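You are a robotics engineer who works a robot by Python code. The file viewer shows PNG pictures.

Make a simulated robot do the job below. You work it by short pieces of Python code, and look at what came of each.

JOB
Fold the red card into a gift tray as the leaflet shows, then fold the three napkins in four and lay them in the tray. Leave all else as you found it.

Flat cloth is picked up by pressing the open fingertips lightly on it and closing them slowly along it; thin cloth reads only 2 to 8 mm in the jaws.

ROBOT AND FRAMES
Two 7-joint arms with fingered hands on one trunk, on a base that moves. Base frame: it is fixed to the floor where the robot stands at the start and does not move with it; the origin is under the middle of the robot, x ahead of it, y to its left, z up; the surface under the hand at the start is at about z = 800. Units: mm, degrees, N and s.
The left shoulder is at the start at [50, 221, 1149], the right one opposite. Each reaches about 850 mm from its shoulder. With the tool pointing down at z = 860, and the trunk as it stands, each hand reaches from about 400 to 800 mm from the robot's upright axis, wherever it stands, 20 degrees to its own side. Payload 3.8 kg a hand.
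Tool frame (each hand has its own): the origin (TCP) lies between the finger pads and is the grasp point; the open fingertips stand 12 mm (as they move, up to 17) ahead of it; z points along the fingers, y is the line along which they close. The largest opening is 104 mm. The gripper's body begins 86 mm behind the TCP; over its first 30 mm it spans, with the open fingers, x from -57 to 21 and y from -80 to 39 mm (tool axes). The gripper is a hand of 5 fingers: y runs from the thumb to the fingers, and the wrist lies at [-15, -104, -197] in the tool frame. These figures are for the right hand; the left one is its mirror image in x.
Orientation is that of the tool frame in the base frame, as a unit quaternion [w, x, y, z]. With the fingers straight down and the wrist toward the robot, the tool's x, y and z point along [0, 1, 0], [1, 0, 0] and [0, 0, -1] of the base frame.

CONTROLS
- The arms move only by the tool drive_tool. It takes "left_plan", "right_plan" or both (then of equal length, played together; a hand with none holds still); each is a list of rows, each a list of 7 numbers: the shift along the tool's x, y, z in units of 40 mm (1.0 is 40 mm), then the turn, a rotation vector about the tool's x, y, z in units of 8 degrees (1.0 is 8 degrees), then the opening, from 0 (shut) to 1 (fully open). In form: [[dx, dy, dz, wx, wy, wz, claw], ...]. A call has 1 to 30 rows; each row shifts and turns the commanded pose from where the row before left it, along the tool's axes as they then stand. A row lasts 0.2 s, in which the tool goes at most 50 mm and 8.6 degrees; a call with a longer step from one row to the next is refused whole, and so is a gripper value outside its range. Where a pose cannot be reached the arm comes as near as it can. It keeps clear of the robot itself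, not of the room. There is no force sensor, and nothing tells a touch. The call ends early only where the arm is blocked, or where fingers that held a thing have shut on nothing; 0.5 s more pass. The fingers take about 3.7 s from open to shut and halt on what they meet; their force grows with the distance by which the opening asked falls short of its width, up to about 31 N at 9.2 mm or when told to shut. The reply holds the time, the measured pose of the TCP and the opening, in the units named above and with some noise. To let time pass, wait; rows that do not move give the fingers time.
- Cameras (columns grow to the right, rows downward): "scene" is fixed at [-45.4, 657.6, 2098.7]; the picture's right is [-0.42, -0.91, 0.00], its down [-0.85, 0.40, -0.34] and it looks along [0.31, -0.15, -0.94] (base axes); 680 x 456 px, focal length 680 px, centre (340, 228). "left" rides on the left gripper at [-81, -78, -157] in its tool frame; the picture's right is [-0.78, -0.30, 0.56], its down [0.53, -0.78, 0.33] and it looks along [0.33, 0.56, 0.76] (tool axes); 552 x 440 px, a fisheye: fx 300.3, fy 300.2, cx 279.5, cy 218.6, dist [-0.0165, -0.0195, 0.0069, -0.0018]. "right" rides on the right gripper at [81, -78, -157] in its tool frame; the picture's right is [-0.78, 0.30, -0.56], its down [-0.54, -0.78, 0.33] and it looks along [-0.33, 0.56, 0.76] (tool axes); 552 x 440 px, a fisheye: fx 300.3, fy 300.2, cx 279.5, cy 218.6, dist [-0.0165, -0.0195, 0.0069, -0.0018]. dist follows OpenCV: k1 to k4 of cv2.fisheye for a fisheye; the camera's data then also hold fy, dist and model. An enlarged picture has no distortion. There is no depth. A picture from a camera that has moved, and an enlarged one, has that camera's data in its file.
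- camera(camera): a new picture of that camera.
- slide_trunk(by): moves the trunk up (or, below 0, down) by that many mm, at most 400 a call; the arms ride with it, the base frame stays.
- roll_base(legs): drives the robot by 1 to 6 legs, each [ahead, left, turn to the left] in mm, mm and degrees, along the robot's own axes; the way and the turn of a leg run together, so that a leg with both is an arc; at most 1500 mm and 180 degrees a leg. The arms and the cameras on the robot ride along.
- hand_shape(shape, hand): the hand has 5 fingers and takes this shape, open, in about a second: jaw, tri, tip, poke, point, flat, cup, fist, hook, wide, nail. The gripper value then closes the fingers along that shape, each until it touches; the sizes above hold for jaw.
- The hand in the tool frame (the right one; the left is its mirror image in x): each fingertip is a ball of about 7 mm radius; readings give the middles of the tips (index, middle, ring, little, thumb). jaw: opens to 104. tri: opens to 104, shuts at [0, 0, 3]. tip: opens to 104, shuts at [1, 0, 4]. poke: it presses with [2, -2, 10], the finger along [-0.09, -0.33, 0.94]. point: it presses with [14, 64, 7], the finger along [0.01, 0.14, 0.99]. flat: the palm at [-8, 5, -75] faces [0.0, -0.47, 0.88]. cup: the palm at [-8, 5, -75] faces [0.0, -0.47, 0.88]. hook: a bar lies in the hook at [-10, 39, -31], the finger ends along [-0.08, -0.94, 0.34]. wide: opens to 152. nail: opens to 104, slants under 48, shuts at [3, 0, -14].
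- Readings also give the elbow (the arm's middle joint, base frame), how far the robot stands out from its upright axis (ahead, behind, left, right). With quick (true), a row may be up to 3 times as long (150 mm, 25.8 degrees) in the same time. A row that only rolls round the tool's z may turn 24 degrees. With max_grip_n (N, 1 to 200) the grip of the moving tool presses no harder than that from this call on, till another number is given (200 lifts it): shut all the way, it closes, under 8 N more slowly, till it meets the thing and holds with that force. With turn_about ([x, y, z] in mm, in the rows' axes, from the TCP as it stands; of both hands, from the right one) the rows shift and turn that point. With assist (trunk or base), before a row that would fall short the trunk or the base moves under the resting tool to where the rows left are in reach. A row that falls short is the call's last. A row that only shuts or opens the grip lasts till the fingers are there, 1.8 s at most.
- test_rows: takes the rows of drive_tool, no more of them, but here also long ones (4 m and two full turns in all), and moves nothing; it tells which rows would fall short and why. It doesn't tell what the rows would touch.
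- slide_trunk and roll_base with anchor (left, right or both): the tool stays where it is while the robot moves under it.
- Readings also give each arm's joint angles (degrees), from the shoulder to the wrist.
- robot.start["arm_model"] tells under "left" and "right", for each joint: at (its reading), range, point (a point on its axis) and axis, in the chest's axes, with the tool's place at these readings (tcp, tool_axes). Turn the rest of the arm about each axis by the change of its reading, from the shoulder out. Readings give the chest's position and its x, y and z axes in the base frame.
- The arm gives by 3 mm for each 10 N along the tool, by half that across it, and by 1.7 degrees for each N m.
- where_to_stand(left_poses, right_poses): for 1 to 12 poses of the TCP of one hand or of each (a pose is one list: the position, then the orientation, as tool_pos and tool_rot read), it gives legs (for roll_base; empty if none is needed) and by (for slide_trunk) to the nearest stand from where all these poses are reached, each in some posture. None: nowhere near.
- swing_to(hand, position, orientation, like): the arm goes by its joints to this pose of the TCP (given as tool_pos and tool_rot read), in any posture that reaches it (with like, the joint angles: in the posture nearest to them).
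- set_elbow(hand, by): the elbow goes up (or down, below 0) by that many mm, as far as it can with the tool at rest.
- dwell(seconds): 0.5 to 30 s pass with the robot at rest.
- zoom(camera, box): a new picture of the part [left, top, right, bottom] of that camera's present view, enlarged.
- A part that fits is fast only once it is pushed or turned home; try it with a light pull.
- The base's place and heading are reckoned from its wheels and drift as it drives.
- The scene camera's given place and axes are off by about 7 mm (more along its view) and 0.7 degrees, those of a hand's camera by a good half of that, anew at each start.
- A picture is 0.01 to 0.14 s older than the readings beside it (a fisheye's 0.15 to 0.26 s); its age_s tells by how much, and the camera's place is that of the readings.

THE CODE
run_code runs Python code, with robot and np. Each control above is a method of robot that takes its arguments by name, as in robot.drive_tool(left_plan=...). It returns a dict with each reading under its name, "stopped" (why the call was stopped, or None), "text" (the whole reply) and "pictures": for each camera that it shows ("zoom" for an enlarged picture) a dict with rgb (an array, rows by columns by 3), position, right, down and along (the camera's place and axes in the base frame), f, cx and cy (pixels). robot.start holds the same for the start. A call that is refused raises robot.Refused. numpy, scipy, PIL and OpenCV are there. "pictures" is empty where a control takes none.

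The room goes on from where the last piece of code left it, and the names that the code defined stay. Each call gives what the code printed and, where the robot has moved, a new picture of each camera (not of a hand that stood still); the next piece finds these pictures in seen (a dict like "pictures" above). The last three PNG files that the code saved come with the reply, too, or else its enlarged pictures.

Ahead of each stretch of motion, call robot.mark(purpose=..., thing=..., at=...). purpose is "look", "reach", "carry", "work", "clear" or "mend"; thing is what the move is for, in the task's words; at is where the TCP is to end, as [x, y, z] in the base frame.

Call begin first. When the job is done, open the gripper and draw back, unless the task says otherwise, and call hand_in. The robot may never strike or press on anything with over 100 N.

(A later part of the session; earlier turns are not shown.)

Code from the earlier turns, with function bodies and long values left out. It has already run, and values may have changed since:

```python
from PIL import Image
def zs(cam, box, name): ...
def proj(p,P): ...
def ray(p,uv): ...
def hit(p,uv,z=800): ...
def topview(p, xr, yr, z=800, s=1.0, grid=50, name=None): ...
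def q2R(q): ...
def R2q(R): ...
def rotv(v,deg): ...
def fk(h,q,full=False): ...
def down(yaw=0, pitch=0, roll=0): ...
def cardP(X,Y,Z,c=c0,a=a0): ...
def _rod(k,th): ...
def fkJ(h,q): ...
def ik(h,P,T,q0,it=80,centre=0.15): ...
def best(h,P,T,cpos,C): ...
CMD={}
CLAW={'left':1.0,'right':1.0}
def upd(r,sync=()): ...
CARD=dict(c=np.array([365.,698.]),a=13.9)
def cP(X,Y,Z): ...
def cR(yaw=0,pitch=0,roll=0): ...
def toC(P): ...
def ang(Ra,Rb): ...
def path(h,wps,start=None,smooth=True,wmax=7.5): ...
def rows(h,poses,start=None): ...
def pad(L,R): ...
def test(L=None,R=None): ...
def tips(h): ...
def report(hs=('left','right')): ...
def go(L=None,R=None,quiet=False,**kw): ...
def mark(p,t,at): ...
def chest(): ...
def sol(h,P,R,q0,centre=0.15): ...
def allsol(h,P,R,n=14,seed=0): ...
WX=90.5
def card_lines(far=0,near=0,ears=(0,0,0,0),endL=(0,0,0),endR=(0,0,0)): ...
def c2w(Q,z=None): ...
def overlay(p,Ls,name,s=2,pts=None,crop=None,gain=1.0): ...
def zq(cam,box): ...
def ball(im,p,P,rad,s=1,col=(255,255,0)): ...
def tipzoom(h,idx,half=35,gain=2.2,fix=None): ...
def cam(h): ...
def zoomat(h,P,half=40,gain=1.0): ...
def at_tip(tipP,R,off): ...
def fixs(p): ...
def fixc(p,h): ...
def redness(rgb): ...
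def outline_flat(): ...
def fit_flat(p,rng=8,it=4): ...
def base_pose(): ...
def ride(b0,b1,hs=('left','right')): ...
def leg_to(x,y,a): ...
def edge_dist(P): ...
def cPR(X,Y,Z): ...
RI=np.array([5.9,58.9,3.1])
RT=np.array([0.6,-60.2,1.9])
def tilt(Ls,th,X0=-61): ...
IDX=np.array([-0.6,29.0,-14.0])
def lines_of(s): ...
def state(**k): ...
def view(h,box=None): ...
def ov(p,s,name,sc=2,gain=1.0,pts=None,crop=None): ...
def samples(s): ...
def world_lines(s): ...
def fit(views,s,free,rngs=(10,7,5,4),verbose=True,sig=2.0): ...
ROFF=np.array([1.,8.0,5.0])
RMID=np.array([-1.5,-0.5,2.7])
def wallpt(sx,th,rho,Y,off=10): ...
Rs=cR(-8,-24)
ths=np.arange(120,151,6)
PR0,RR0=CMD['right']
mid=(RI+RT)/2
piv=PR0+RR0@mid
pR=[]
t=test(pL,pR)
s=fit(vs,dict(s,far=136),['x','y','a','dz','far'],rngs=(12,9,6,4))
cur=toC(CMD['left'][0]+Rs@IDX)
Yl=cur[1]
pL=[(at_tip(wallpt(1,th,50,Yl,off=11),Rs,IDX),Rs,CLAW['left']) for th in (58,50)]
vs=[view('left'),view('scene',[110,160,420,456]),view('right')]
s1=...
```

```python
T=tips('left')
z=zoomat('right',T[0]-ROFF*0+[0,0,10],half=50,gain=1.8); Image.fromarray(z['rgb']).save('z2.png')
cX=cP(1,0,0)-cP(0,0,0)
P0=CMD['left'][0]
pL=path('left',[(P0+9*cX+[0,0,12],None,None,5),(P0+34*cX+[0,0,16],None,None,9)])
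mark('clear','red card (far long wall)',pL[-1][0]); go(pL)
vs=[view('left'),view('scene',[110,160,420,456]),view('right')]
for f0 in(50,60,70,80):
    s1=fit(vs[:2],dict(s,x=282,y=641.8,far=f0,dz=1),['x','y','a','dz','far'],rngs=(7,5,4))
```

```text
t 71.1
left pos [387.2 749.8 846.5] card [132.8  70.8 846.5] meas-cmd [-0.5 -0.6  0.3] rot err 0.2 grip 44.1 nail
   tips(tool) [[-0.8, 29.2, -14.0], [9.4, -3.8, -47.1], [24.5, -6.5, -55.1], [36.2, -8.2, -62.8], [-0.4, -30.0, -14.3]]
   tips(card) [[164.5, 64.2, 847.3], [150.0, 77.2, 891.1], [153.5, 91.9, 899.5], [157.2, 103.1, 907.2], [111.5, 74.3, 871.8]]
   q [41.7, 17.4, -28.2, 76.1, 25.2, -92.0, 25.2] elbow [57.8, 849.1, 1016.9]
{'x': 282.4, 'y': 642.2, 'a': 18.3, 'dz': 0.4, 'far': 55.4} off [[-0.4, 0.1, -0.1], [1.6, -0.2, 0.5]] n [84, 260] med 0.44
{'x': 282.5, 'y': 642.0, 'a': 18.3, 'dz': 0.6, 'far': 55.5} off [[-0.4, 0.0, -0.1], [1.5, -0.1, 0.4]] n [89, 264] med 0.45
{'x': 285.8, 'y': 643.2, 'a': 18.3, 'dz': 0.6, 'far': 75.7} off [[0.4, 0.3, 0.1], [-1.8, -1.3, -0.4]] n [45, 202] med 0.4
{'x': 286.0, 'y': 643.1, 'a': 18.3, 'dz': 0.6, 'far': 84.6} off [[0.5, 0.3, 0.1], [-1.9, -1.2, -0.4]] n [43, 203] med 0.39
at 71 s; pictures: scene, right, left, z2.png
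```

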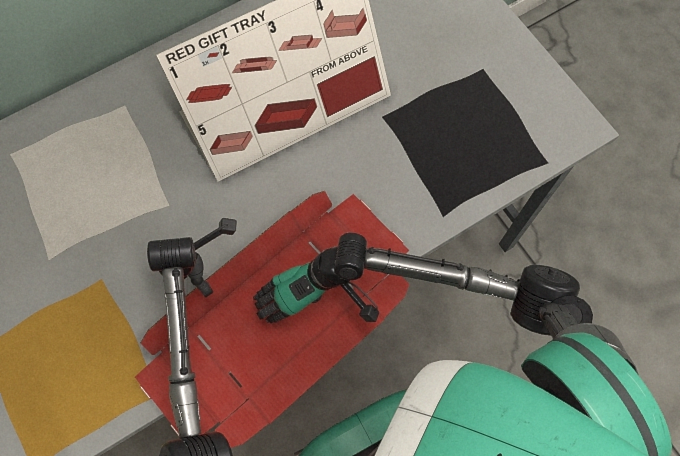

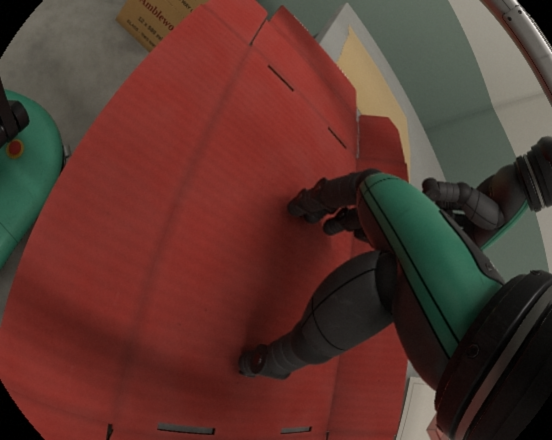

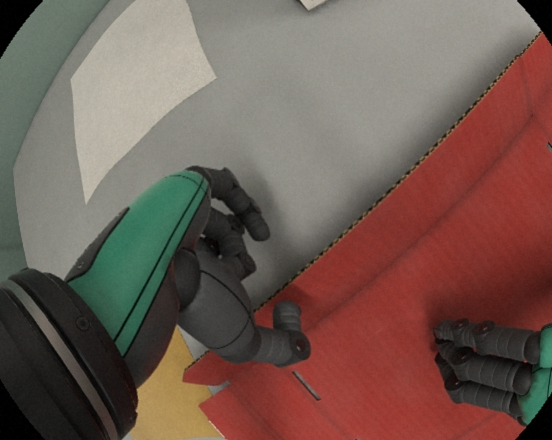

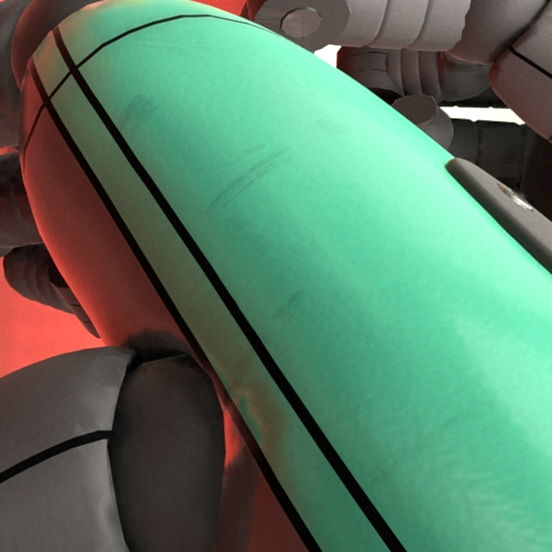

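```python
CARD.update(c=np.array([283.,642.1]),a=18.3); s=dict(s,x=283.,y=642.1,a=18.3,far=55.5,dz=1)
Rs=cR(-8,-33); Yl=68
rho=lambda th: np.interp(th,[55,100,135,175],[54,53,50,49]); offf=lambda th: np.interp(th,[80,135],[10,13])
p0=path('left',[(at_tip(wallpt(1,44,58,Yl),Rs,IDX),Rs,None,12)])
ths=np.arange(52,181,8.)
pL=p0+[(at_tip(wallpt(1,th,rho(th),Yl,off=offf(th)),Rs,IDX),Rs,CLAW['left']) for th in ths]
PR0,RR0=CMD['right']; mid=(RI+RT)/2; piv=PR0+RR0@mid
pR=[(PR0+[0,0,-1.5*min(1,(i+1)/3)],RR0,1.0) for i in range(len(p0))]
for th in ths:
    f=np.interp(th,[112,150],[0,1]); Rr=RR0@rotv([0,1,0],-18*f) if f>0 else RR0
    pR.append((at_tip(piv+2.2*f*RR0[:,0]+[0,0,-1.5+1.5*f],Rr,mid),Rr,1.0))
print(toC(pL[-1][0]+Rs@IDX))
mark('work','red card (far long wall)',pL[-1][0])
t=test(pL,pR)
if 'short' not in t['text']: go(pL,pR)
vs=[view('left'),view('scene',[110,160,420,456]),view('right')]
s=fit(vs,dict(s,far=168),['x','y','a','dz','far'],rngs=(9,6,4))
ov(vs[0],s,'z1.png'); ov(vs[2],s,'z2.png',gain=1.6)
```

```text
[ 41.5  68.  813. ]
test 20 rows: every row is in reach
left fingertips at the last pose, as now bent (base frame): [[300.0, 719.0, 814.0], [289.0, 727.0, 859.0], [288.0, 743.0, 868.0], [289.0, 755.0, 874.0], [252.0, 711.0, 847.0]]
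right fingertips at the last pose, as now bent (base frame): [[274.0, 665.0, 805.0], [287.0, 670.0, 814.0], [299.0, 672.0, 825.0], [302.0, 669.0, 849.0], [293.0, 551.0, 807.0]]
t 75.8
left pos [281.6 719.6 832.5] card [ 23.   74.  832.5] meas-cmd [12.1  5.  15.4] rot err 2.6 grip 42.0 nail
   tips(tool) [[-1.8, 23.4, -17.1], [9.4, -3.8, -47.1], [24.5, -6.5, -55.1], [36.2, -8.2, -62.8], [-0.4, -30.0, -14.3]]
   tips(card) [[51.4, 68.6, 835.3], [44.8, 81.0, 874.9], [48.4, 95.9, 883.1], [52.3, 107.2, 890.5], [4.6, 76.2, 860.1]]
   q [26.5, 20.5, -26.5, 97.5, 25.7, -102.7, 35.2] elbow [-4.9, 861.1, 978.0]
right pos [282.1 612.9 818.2] card [-10.  -27.4 818.2] meas-cmd [-1.3  3.5  9.7] rot err 1.6 grip 90.6 jaw
   tips(tool) [[6.0, 53.4, 4.5], [-11.5, 58.9, 4.1], [-27.8, 59.3, -0.3], [-43.1, 57.5, -18.4], [0.4, -56.8, 1.5]]
   tips(card) [[-3.6, 25.9, 813.4], [11.6, 28.4, 823.4], [22.8, 26.4, 835.9], [25.4, 23.1, 859.3], [-19.1, -83.4, 814.3]]
   q [28.5, 29.1, -57.3, 105.6, 39.6, -44.6, -49.2] elbow [34.2, 209.0, 988.1]
{'x': 283.0, 'y': 641.1, 'a': 18.8, 'dz': 4.0, 'far': 161.9} off [[0.8, 0.1, 0.1], [-1.2, 0.1, -1.7], [-1.9, -0.6, 1.2]] n [75, 180, 136] med 0.47
at 76 s; pictures: scene, right, left, z1.png, z2.png
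```

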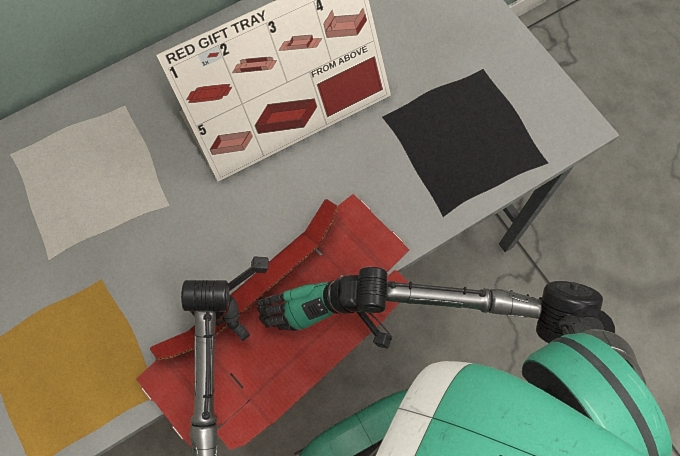

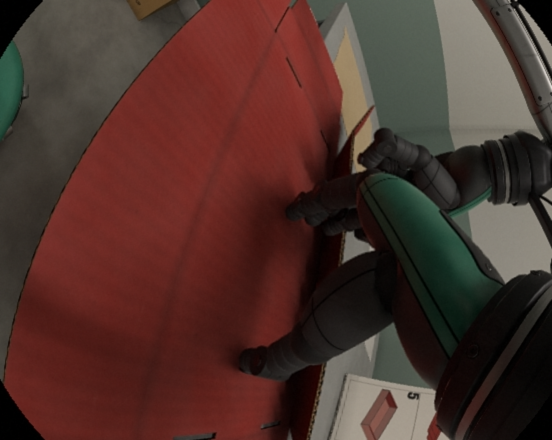

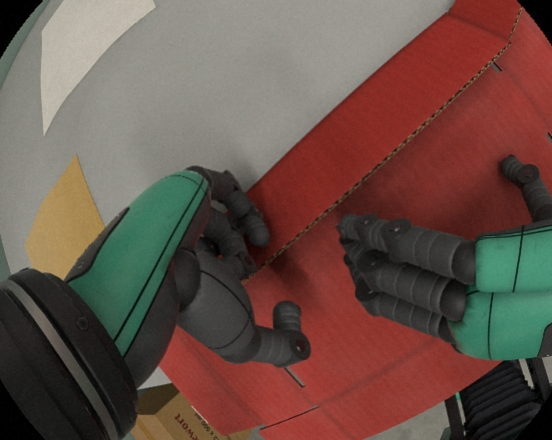

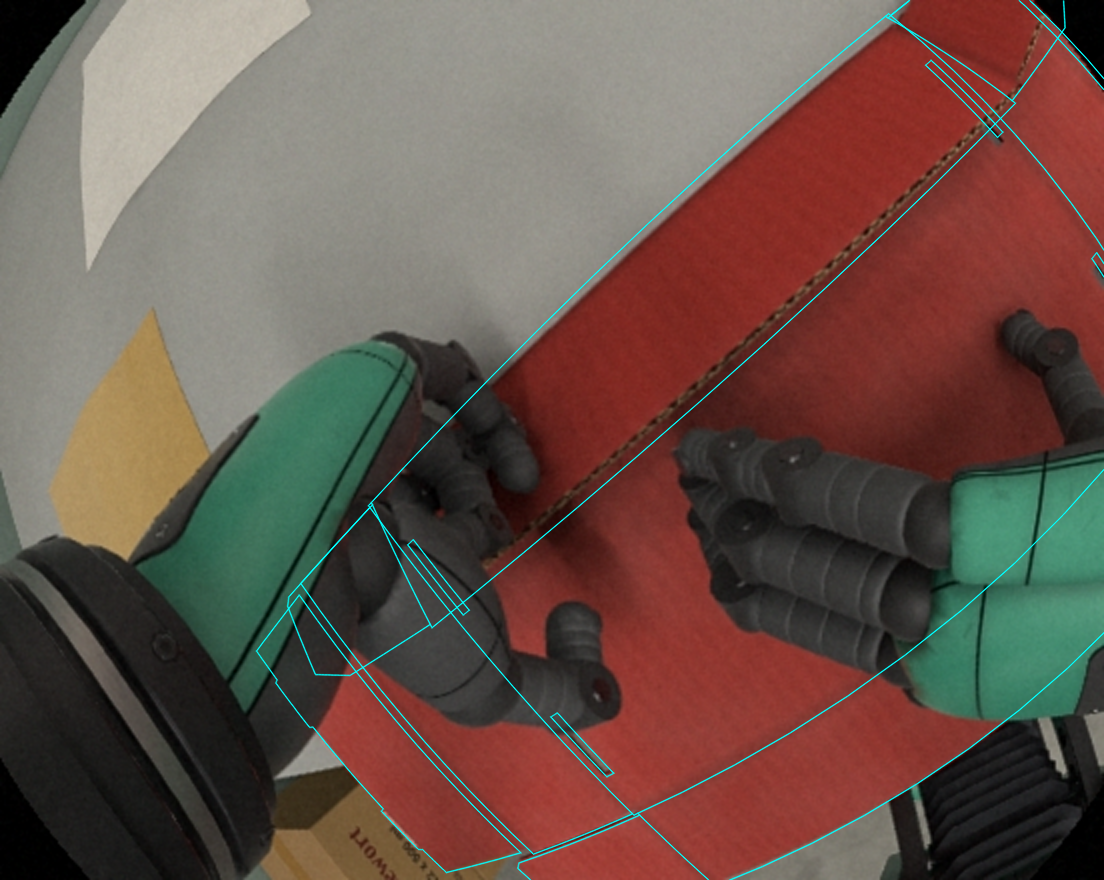

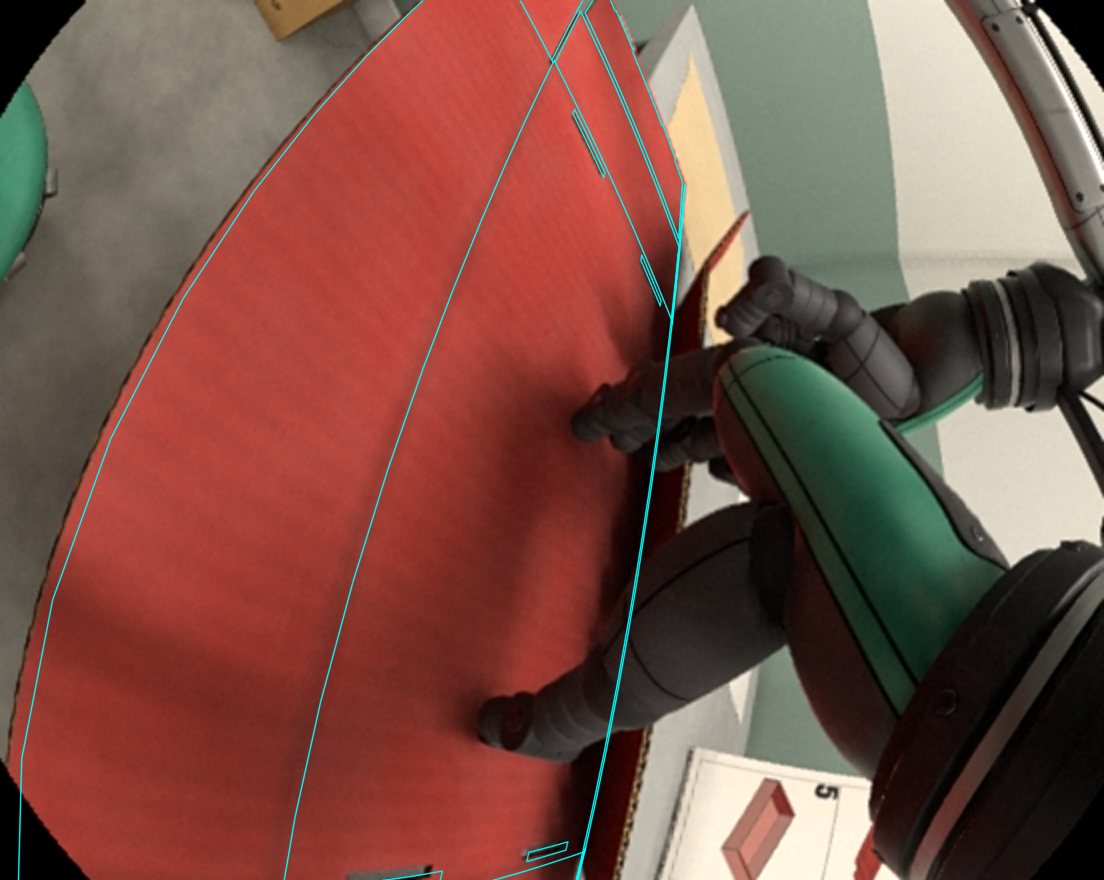

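```python
ths=np.array([166,152,140,128,116,104,92,80,70.])
pL=[(at_tip(wallpt(1,th,rho(th)+np.interp(th,[80,130],[2.5,0]),Yl,off=offf(th)),Rs,IDX),Rs,CLAW['left']) for th in ths]
pR=[]
for th in ths:
    f=np.interp(th,[100,150],[0,1]); Rr=RR0@rotv([0,1,0],-18*f) if f>0 else RR0
    pR.append((at_tip(piv+2.2*f*RR0[:,0]+[0,0,2*(1-f)],Rr,mid),Rr,1.0))
mark('clear','red card (far long wall)',pL[-1][0]); go(pL,pR)
vs=[view('left'),view('scene',[110,160,420,456]),view('right')]
for f0 in(65,75,85):
    s1=fit(vs[:2],dict(s,x=282,y=641.5,far=f0,dz=1),['x','y','a','dz','far'],rngs=(7,5,4))
Image.fromarray(vs[1]['rgb']).save('z1.png')
```

```text
t 78.2
left pos [342.6 739.8 853.4] card [ 87.3  74.  853.4] meas-cmd [-0.6  0.9 -0. ] rot err 0.4 grip 44.1 nail
   tips(tool) [[-1.5, 29.7, -13.2], [9.4, -3.8, -47.1], [24.5, -6.5, -55.1], [36.2, -8.2, -62.8], [-0.4, -30.0, -14.3]]
   tips(card) [[118.8, 68.0, 848.1], [111.1, 80.1, 894.8], [115.4, 94.8, 903.0], [119.8, 106.0, 910.4], [70.2, 76.1, 881.8]]
   q [39.7, 17.0, -26.5, 79.8, 27.7, -102.7, 28.3] elbow [50.9, 846.9, 1010.0]
right pos [286.3 614.  818. ] card [ -5.7 -27.7 818. ] meas-cmd [-0.3  4.1  7.6] rot err 1.0 grip 91.3 jaw
   tips(tool) [[6.2, 51.5, 5.2], [-11.5, 58.9, 4.1], [-27.8, 59.3, -0.3], [-43.1, 57.5, -18.4], [2.5, -57.0, 1.6]]
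   tips(card) [[-1.5, 24.0, 813.0], [16.4, 28.2, 818.8], [30.9, 25.9, 827.1], [40.5, 21.7, 848.4], [-17.4, -83.4, 814.0]]
   q [37.1, 23.9, -56.0, 95.0, 58.9, -58.3, -51.2] elbow [71.0, 236.0, 1001.0]
{'x': 280.3, 'y': 641.6, 'a': 18.8, 'dz': 2.2, 'far': 73.5} off [[-0.4, 0.1, 0.0], [1.7, -0.4, -0.1]] n [85, 210] med 0.56
{'x': 280.7, 'y': 641.5, 'a': 18.7, 'dz': 2.5, 'far': 80.2} off [[-0.3, 0.1, 0.1], [1.3, -0.3, -0.2]] n [133, 241] med 0.51
{'x': 280.6, 'y': 641.4, 'a': 18.7, 'dz': 2.5, 'far': 80.1} off [[-0.3, 0.0, 0.1], [1.4, -0.2, -0.6]] n [136, 244] med 0.54
at 78 s; pictures: scene, right, left, z1.png
```

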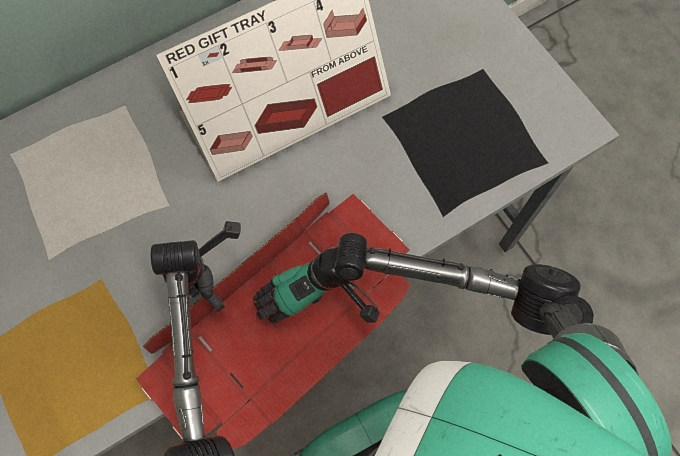

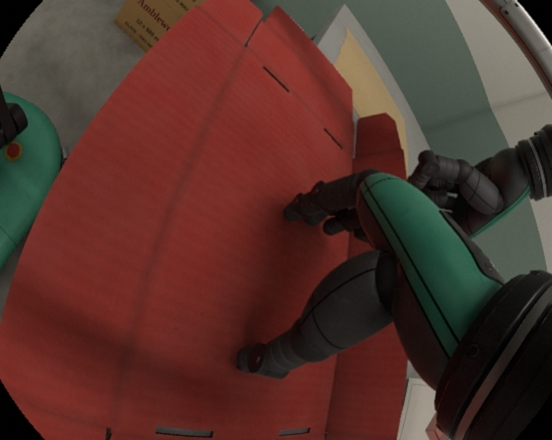

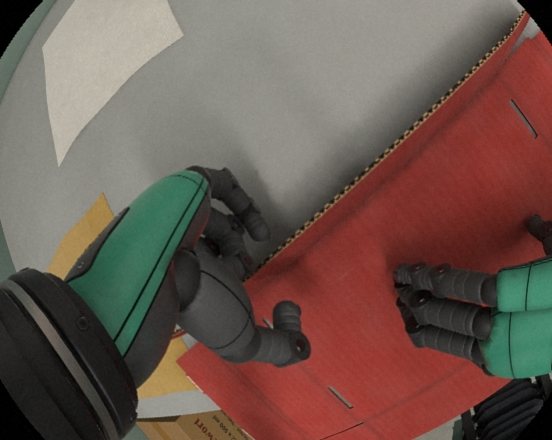

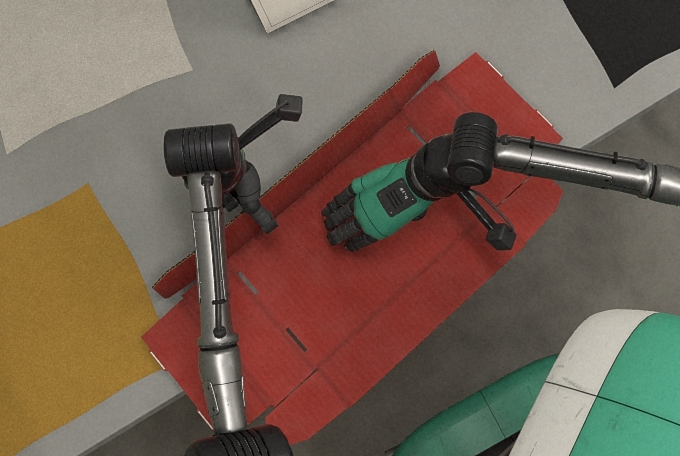

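```python
s=fit(vs[:2],dict(s,x=280.6,y=641.4,a=18.7,far=80,dz=2,eFL=-5,eFR=-5),['x','y','a','dz','far','eFL','eFR'],rngs=(7,5,4))
CARD.update(c=np.array([s['x'],s['y']]),a=s['a'])
THB=np.array([-0.2,-30,-14.0]); THO=np.array([0.4,-58.6,2.2])
b=base_pose(); c,C=chest(); Rb=rotv([0,0,1],b[2]); cb=Rb.T@(c-np.r_[b[:2],0]); Cb=Rb.T@C; print(cb)
def tipPose(P,R,off): return np.array(P,float)-R@off,R
T={'nearw':('left',)+tipPose([-142,68,787],down(-10,32),THB),'nearw2':('left',)+tipPose([-50,68,835],down(-10,32),THB),
 'farear':('left',)+tipPose([118,215,832],down(-10,30),THO),'nearear':('left',)+tipPose([-118,215,832],down(-10,30),THO),
 'hook':('left',)+tipPose([-72,268,787],down(-10,32),THB),'hookup':('left',)+tipPose([-72,170,920],down(-10,32),THB),
 'push0':('left',np.array([-12,320,885.]),down(-90,10)),'push1':('left',np.array([-12,190,925.]),down(-90,0)),'pinch':('left',np.array([-12,146,822.]),down(-90,0)),
 'hold':('right',np.array([-10,-45,812.]),down(90))}
seedq={'left':[30,25,-30,95,30,-75,10],'right':[37,32,-48,90,76,-71,-58]}
for D in(520,570,620):
  for Yo in(0,):
    o=''
    for n,(h,P,R) in T.items():
        bestm=-99
        for sd in(seedq[h],seedq['right'],[-20,26,-37,125,-40,-44,58]):
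            q,e,m,ps=ik(h,Cb.T@(P+[D,Yo,0]-cb),Cb.T@R,sd)
            if q[5]<0: bestm=max(bestm,m if e<2 else -e)
        o+=f'{n}:{bestm:.0f} '
    print(D,Yo,o)
ov(vs[1],s,'z1.png')
```

```text
{'x': 280.3, 'y': 641.2, 'a': 18.8, 'dz': 2.3, 'far': 79.8, 'eFL': -6.7, 'eFR': -5.8} off [[-0.5, 0.0, 0.2], [1.8, -0.2, -1.0]] n [137, 275] med 0.52
[-1.14614621e+01  9.61710148e-01  1.22640000e+03]
520 0 nearw:31 nearw2:36 farear:54 nearear:19 hook:39 hookup:16 push0:29 push1:38 pinch:47 hold:49 
570 0 nearw:37 nearw2:44 farear:48 nearear:28 hook:48 hookup:25 push0:22 push1:35 pinch:43 hold:39 
620 0 nearw:44 nearw2:41 farear:-3 nearear:37 hook:58 hookup:35 push0:-38 push1:30 pinch:-9 hold:-16
at 78 s; pictures: z1.png
```

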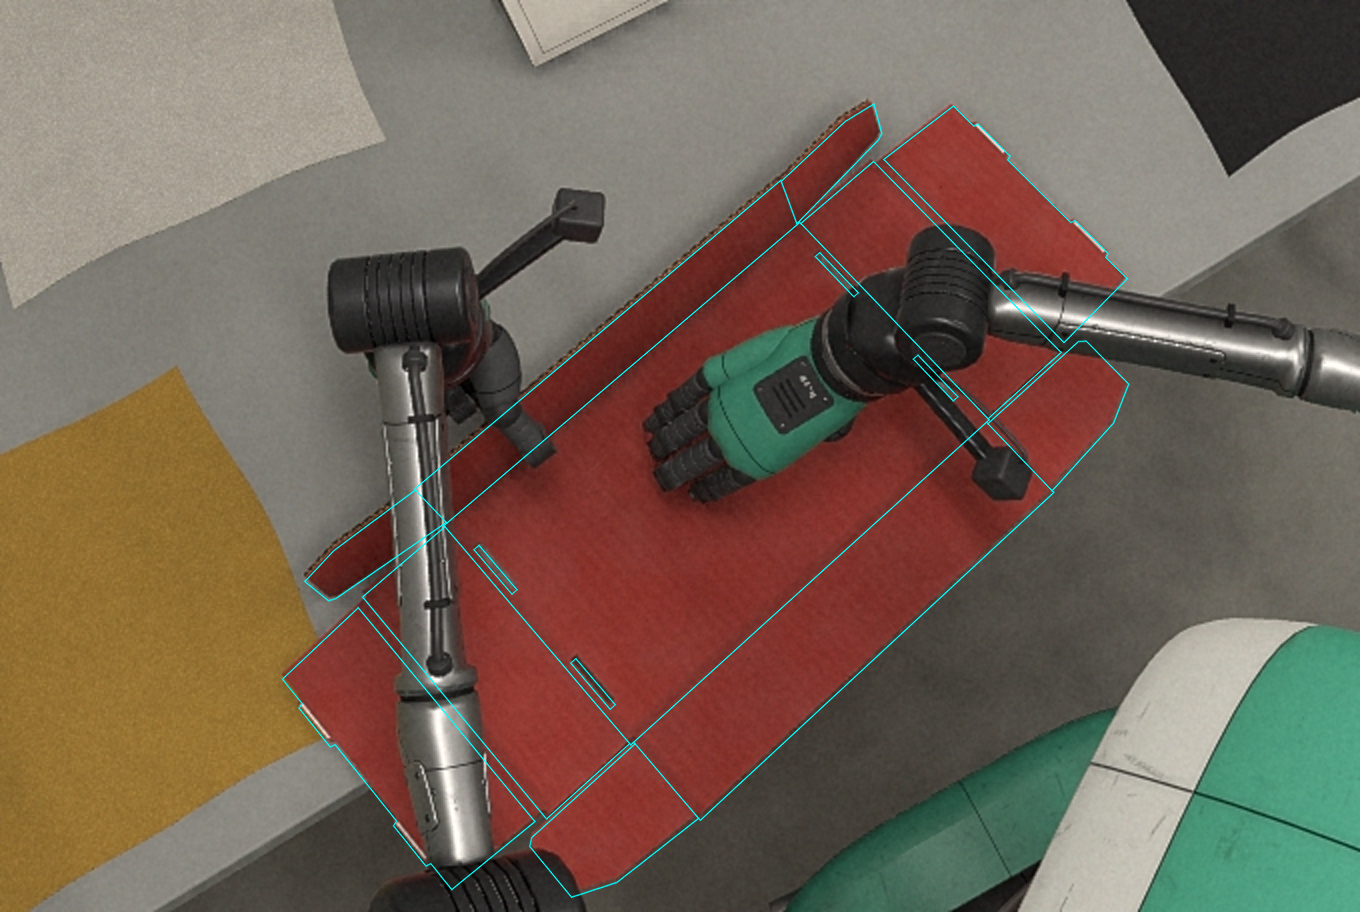

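```python
cX=cP(1,0,0)-cP(0,0,0)
pL=path('left',[(CMD['left'][0]+5*cX+[0,0,30],cR(-8,-22),None,15),(CMD['left'][0]+[0,0,62],cR(-8,-5),None,15)])
pR=path('right',[(CMD['right'][0]+[0,0,15],None,None,8),(CMD['right'][0]+[0,0,32],cR(80,1),None,8)])
mark('reach','red card (near long wall)',cP(-110,68,790))
go(pL,pR,quiet=True)
r=robot.roll_base(legs=[leg_to(-234,494,14.5)]); upd(r,('left','right')); print(r['stopped'],base_pose()); report()
vs=[view('left'),view('scene',[110,160,420,456]),view('right')]
s=fit(vs,s,['x','y','a','dz','far'],rngs=(10,7,5,4),sig=5)
ov(vs[0],s,'z1.png')
```

```text
None [-237.1  490.2   14.6]
left pos [208.3 782.9 914. ] card [-22.5 157.4 914. ] meas-cmd [0. 0. 0.] rot err 0.0 grip 44.1 nail
   tips(tool) [[-1.5, 29.7, -13.2], [9.4, -3.8, -47.1], [24.5, -6.5, -55.1], [36.2, -8.2, -62.8], [-0.4, -30.0, -14.3]]
   tips(card) [[8.3, 157.4, 924.4], [-22.5, 166.8, 961.2], [-25.2, 181.8, 969.4], [-26.8, 193.5, 977.2], [-51.1, 155.6, 931.0]]
   q [28.1, 26.5, -27.0, 111.1, 16.6, -93.3, 38.3] elbow [-164.0, 864.0, 989.9]
right pos [177.  646.  842.6] card [-96.2  37.8 842.6] meas-cmd [0. 0. 0.] rot err 0.0 grip 103.2 jaw
   tips(tool) [[6.5, 57.4, 3.1], [-11.5, 58.9, 4.1], [-27.8, 59.3, -0.3], [-43.1, 57.5, -18.4], [0.5, -59.5, 2.4]]
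   tips(card) [[-103.3, 95.2, 840.5], [-85.3, 96.9, 839.7], [-69.0, 97.4, 844.3], [-53.9, 95.4, 862.5], [-96.1, -21.6, 839.1]]
   q [43.7, 19.5, -53.5, 86.9, 70.1, -71.2, -49.4] elbow [58.1, 265.0, 1015.9]
{'x': 285.7, 'y': 638.1, 'a': 18.7, 'dz': 0.6, 'far': 80.1} off [[0.5, 0.4, -0.2], [-0.4, -1.8, -0.1], [-1.5, 0.4, 0.7]] n [177, 286, 90] med 0.43
at 82 s; pictures: scene, right, left, z1.png
```

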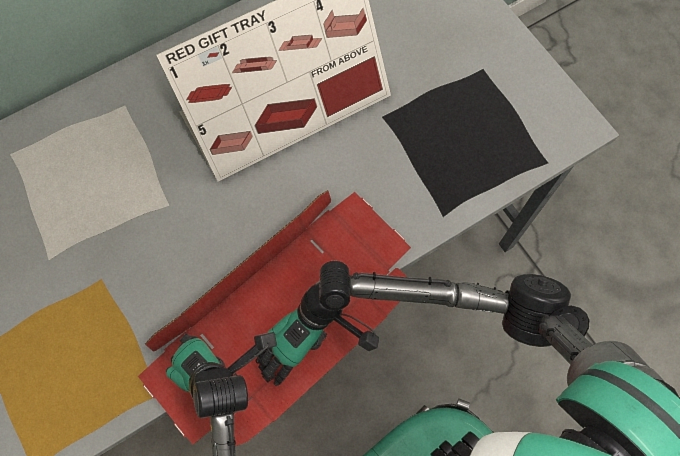

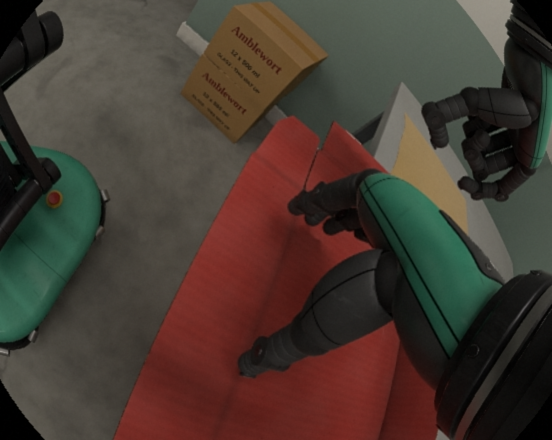

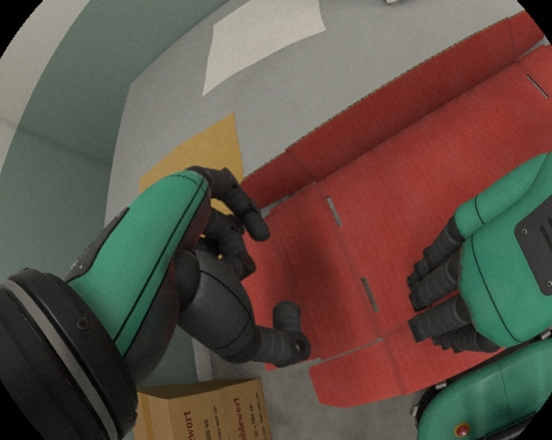

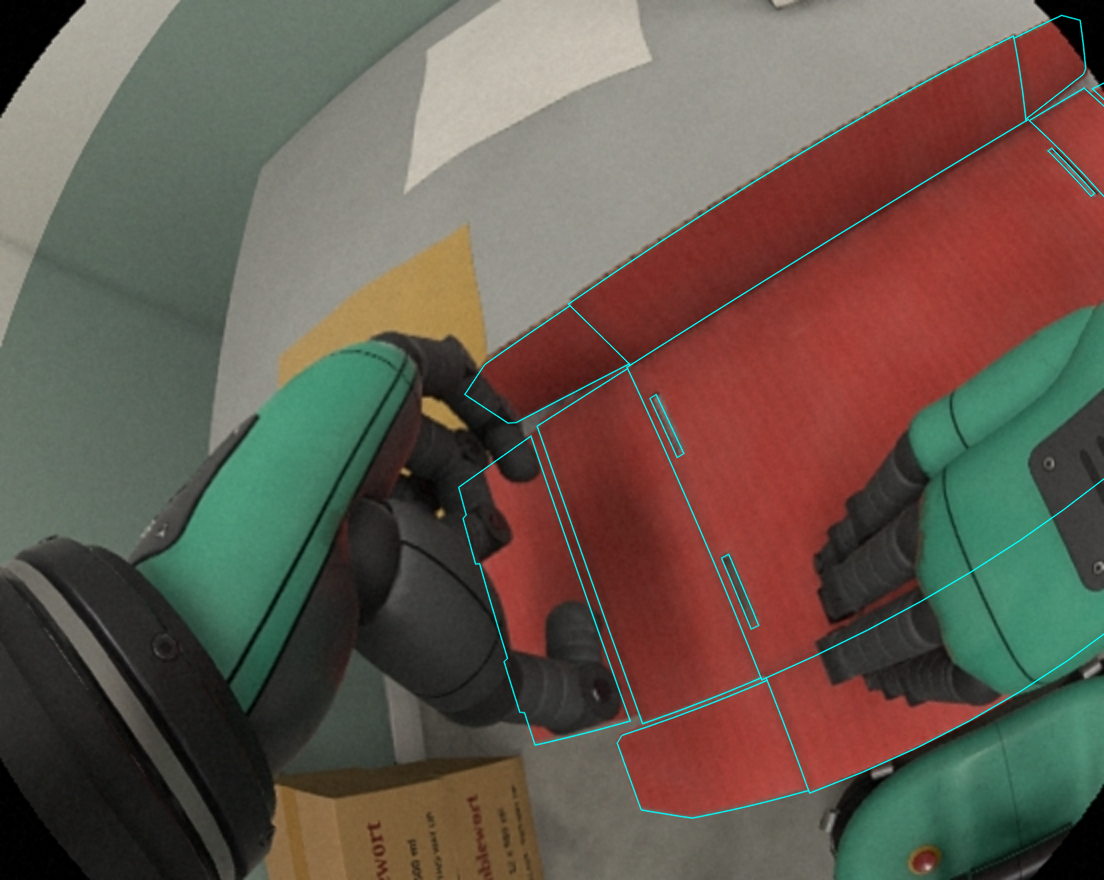

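```python
CARD.update(c=np.array([s['x'],s['y']]),a=s['a'])
Rhold=cR(90,1.0); Ph=at_tip(cPR(-8,-42,807),Rhold,RMID)
pR=path('right',[(Ph+[0,0,14],Rhold,None,22),(Ph+[0,0,-5.5],None,None,5)])
Rn=cR(-10,32); Yn=68
pL=path('left',[(at_tip(cP(-165,95,865),cR(-10,24),THB),cR(-10,24),None,25),(at_tip(cP(-172,Yn,812),Rn,THB),Rn,None,18),(at_tip(cP(-168,Yn,787),Rn,THB),Rn,None,10)])
mark('reach','red card (near long wall)',pL[-1][0])
t=test(pL,pR)
if 'short' not in t['text']: r=go(pL,pR); print([k for k in r if k not in robot.start])
vs=[view('left'),view('scene',[110,160,420,456]),view('right')]
s=fit(vs,s,['x','y','a','dz','far'],rngs=(8,6,4),sig=5)
ov(vs[0],s,'z1.png',pts=tips('left')); ov(vs[2],s,'z2.png',pts=tips('left'),gain=1.5)
```

```text
test 13 rows: every row is in reach
left fingertips at the last pose, as now bent (base frame): [[152.0, 655.0, 820.0], [106.0, 658.0, 830.0], [96.0, 673.0, 835.0], [90.0, 683.0, 841.0], [102.0, 648.0, 789.0]]
right fingertips at the last pose, as now bent (base frame): [[266.0, 657.0, 808.0], [282.0, 663.0, 807.0], [298.0, 669.0, 811.0], [313.0, 671.0, 830.0], [309.0, 548.0, 807.0]]
t 85.4
left pos [135.2 653.9 792.3] card [-137.5   63.2  792.3] meas-cmd [-2.1  0.   1.3] rot err 0.2 grip 44.1 nail
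   tips(tool) [[-1.5, 29.7, -13.2], [9.4, -3.8, -47.1], [24.5, -6.5, -55.1], [36.2, -8.2, -62.8], [-0.4, -30.0, -14.3]]
   tips(card) [[-119.9, 58.5, 819.2], [-163.6, 77.4, 830.2], [-167.4, 93.5, 835.6], [-170.7, 106.0, 841.2], [-170.1, 68.7, 788.5]]
   q [-7.3, 28.8, -45.6, 114.4, -53.6, -46.0, 75.0] elbow [-324.0, 825.0, 958.1]
right pos [291.3 604.4 816.7] card [ -5.5 -33.7 816.7] meas-cmd [0.3 0.7 7.5] rot err 1.4 grip 103.9 jaw
   tips(tool) [[6.5, 57.4, 3.1], [-11.0, 59.2, 4.5], [-27.8, 59.3, -0.3], [-43.1, 57.5, -18.4], [-0.6, -60.0, 2.0]]
   tips(card) [[-12.3, 23.7, 815.8], [5.2, 25.7, 814.6], [21.9, 25.7, 819.5], [37.1, 23.3, 837.6], [-4.6, -93.6, 812.3]]
   q [52.6, 13.8, -47.8, 55.2, 78.8, -73.3, -73.7] elbow [85.9, 300.0, 1047.0]
["left joints allow a turn about the tool's z of", "right joints allow a turn about the tool's z of"]
{'x': 284.9, 'y': 631.4, 'a': 18.7, 'dz': 3.4, 'far': 79.9} off [[0.2, -2.6, 1.1], [0.3, 4.7, -3.1], [-1.3, 5.6, -1.3]] n [128, 276, 155] med 0.46
at 85 s; pictures: scene, right, left, z1.png, z2.png
```

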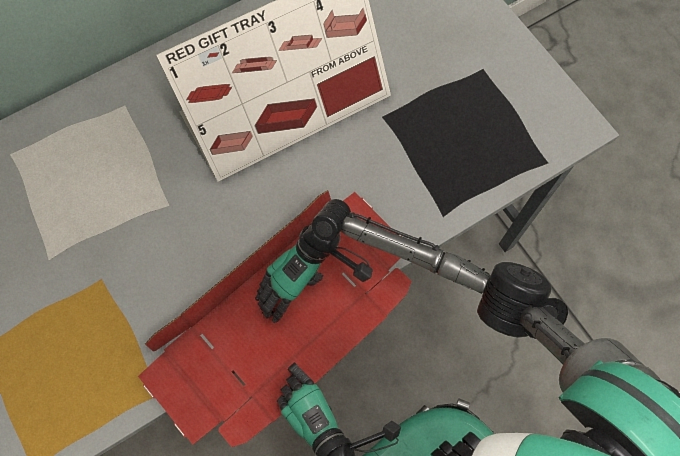

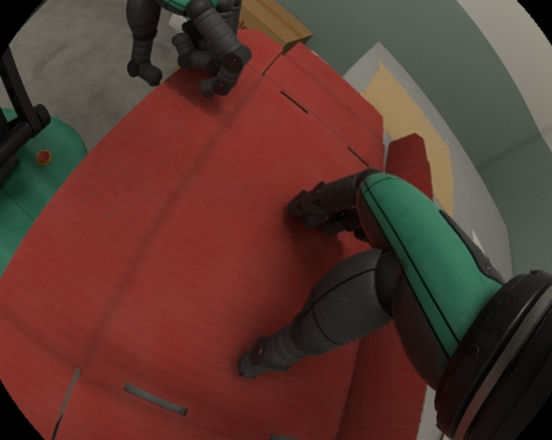

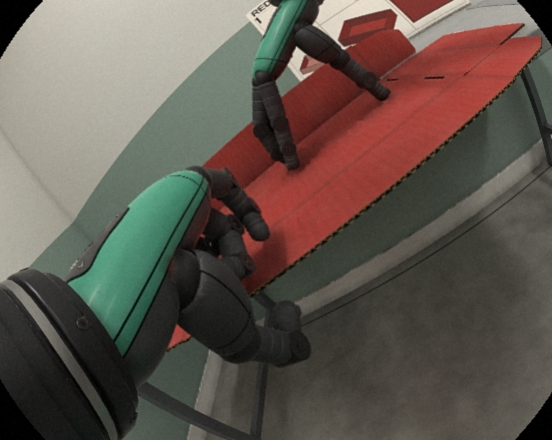

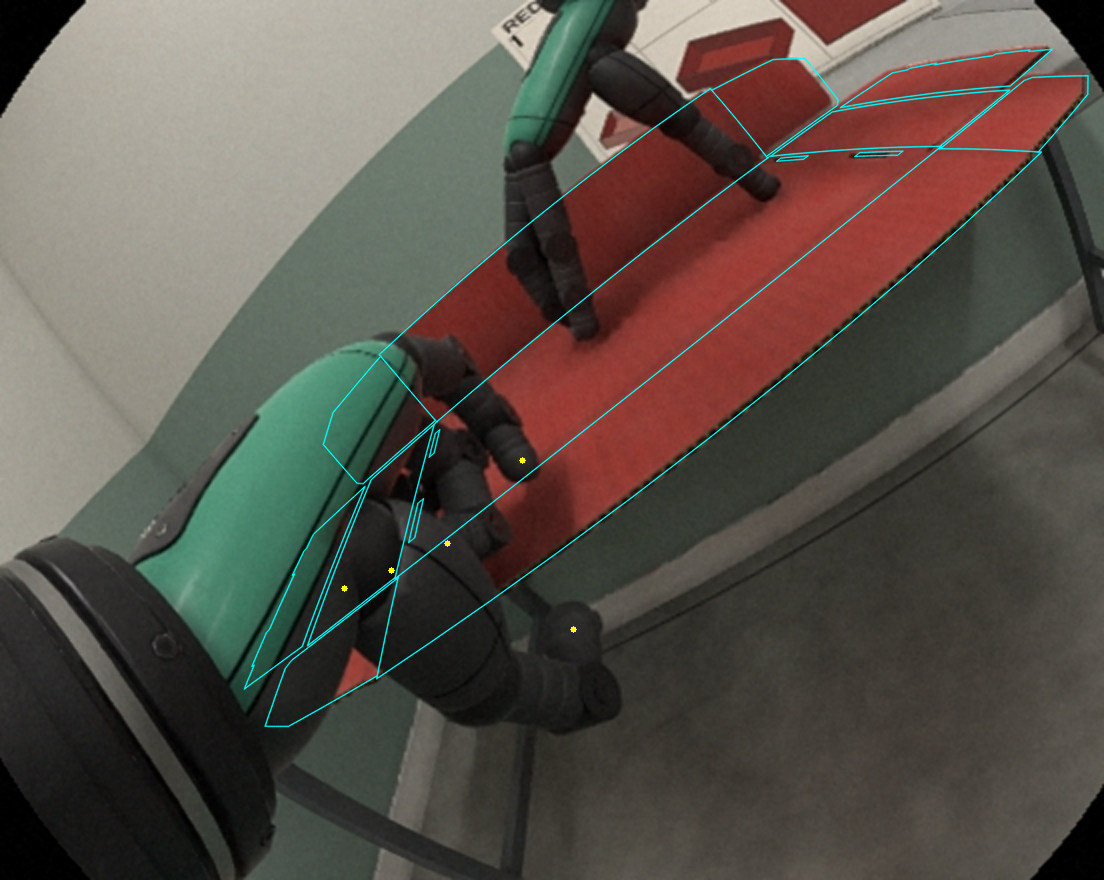

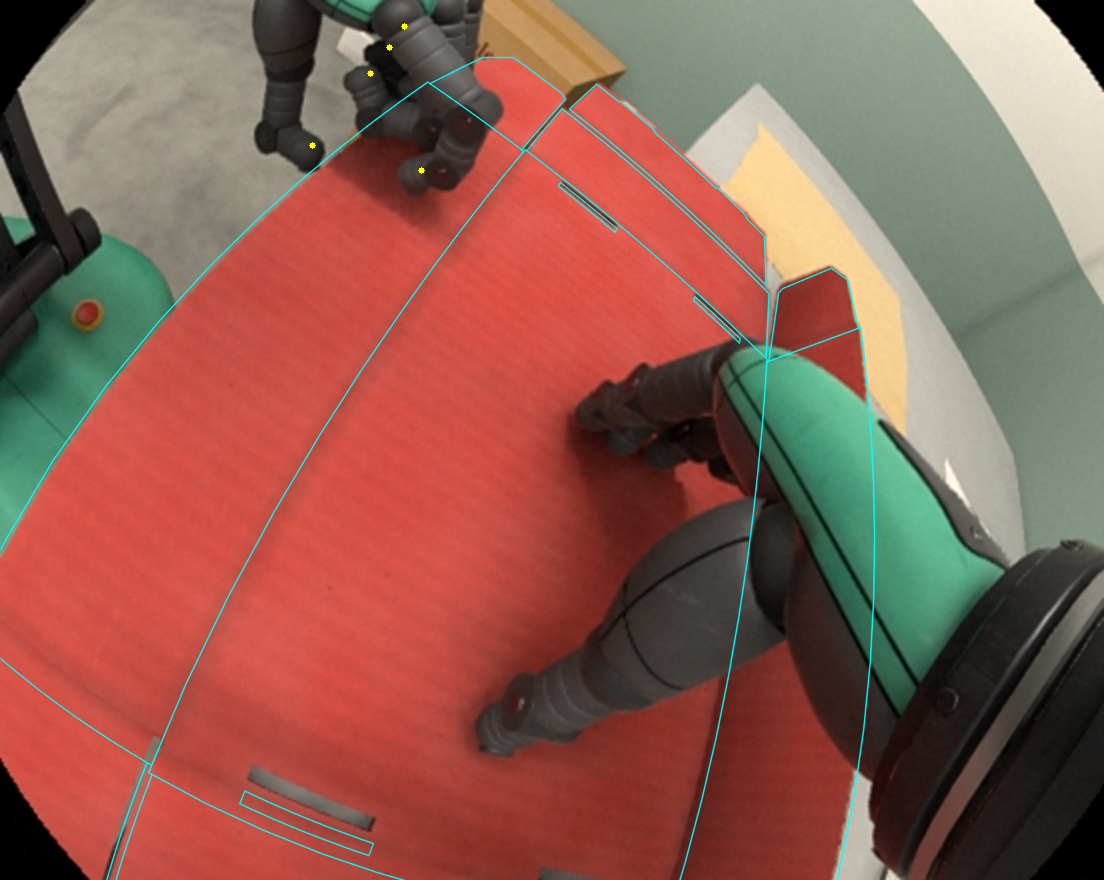

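```python
CARD.update(c=np.array([285.,630.]),a=18.7); ZH=803.5
def wallpt(sx,th,rho,Y,off=10):
    t=np.radians(th); return cP(sx*(WX+rho*np.cos(t)+off*np.sin(t)),Y,ZH+rho*np.sin(t)-off*np.cos(t))
Rn=CMD['left'][1]; Yn=toC(CMD['left'][0]+Rn@THB)[1]; print(toC(CMD['left'][0]+Rn@THB))
rhoN=lambda th: np.interp(th,[0,40,90,150],[52,53,53,50]); offN=lambda th: np.interp(th,[60,120,150],[10,13,12.3])
p0=path('left',[(at_tip(cP(-141.5,Yn,789),Rn,THB),Rn,None,8)])
pL=p0+[(at_tip(wallpt(-1,th,rhoN(th),Yn,off=offN(th)),Rn,THB),Rn,CLAW['left']) for th in np.arange(3,100,8.)]
mark('work','red card (near long wall)',pL[-1][0])
t=test(pL)
if 'short' not in t['text']: go(pL); report(['right'])
vs=[view('left'),view('scene',[110,160,420,456]),view('right')]
s=fit(vs,dict(s,near=90),['x','y','a','dz','near'],rngs=(10,7,4),sig=5)
ov(vs[0],s,'z1.png'); ov(vs[1],s,'z2.png')
```

```text
[-164.7   75.5  787. ]
test 16 rows: every row is in reach
left fingertips at the last pose, as now bent (base frame): [[219.0, 678.0, 890.0], [173.0, 681.0, 900.0], [163.0, 695.0, 906.0], [157.0, 706.0, 911.0], [169.0, 670.0, 859.0]]
t 89.1
left pos [201.  676.1 862.5] card [-64.8  70.6 862.5] meas-cmd [-3.1 -0.4  1.2] rot err 0.3 grip 43.8 nail
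   tips(tool) [[-1.5, 29.7, -13.2], [9.4, -3.8, -47.1], [24.5, -6.5, -55.1], [36.2, -8.2, -62.8], [-1.2, -30.0, -16.7]]
   tips(card) [[-47.2, 65.8, 889.5], [-90.9, 84.8, 900.4], [-94.7, 100.8, 905.8], [-98.0, 113.3, 911.4], [-98.7, 75.6, 860.7]]
   q [4.5, 28.4, -42.6, 117.9, -33.8, -50.8, 60.1] elbow [-270.0, 839.0, 957.2]
right pos [292.5 605.9 815.8] card [-6.000e-01 -2.520e+01  8.158e+02] meas-cmd [1.5 2.2 6.6] rot err 1.1 grip 96.2 jaw
   tips(tool) [[6.5, 57.4, 3.1], [-12.7, 62.3, 3.2], [-27.8, 59.3, -0.3], [-43.1, 57.5, -18.4], [-1.3, -58.3, 1.2]]
   tips(card) [[-6.8, 32.3, 814.5], [12.4, 37.1, 814.8], [27.5, 33.9, 818.3], [42.5, 31.4, 836.6], [0.4, -83.5, 812.7]]
   q [52.5, 13.8, -48.0, 55.4, 78.3, -72.7, -73.0] elbow [84.9, 300.0, 1047.2]
{'x': 286.4, 'y': 638.4, 'a': 16.2, 'dz': 5.5, 'near': 82.8} off [[-0.2, -0.8, -0.1], [2.3, 1.3, 1.1], [-1.6, 1.8, -0.8]] n [121, 163, 90] med 0.75
at 89 s; pictures: scene, right, left, z1.png, z2.png
```

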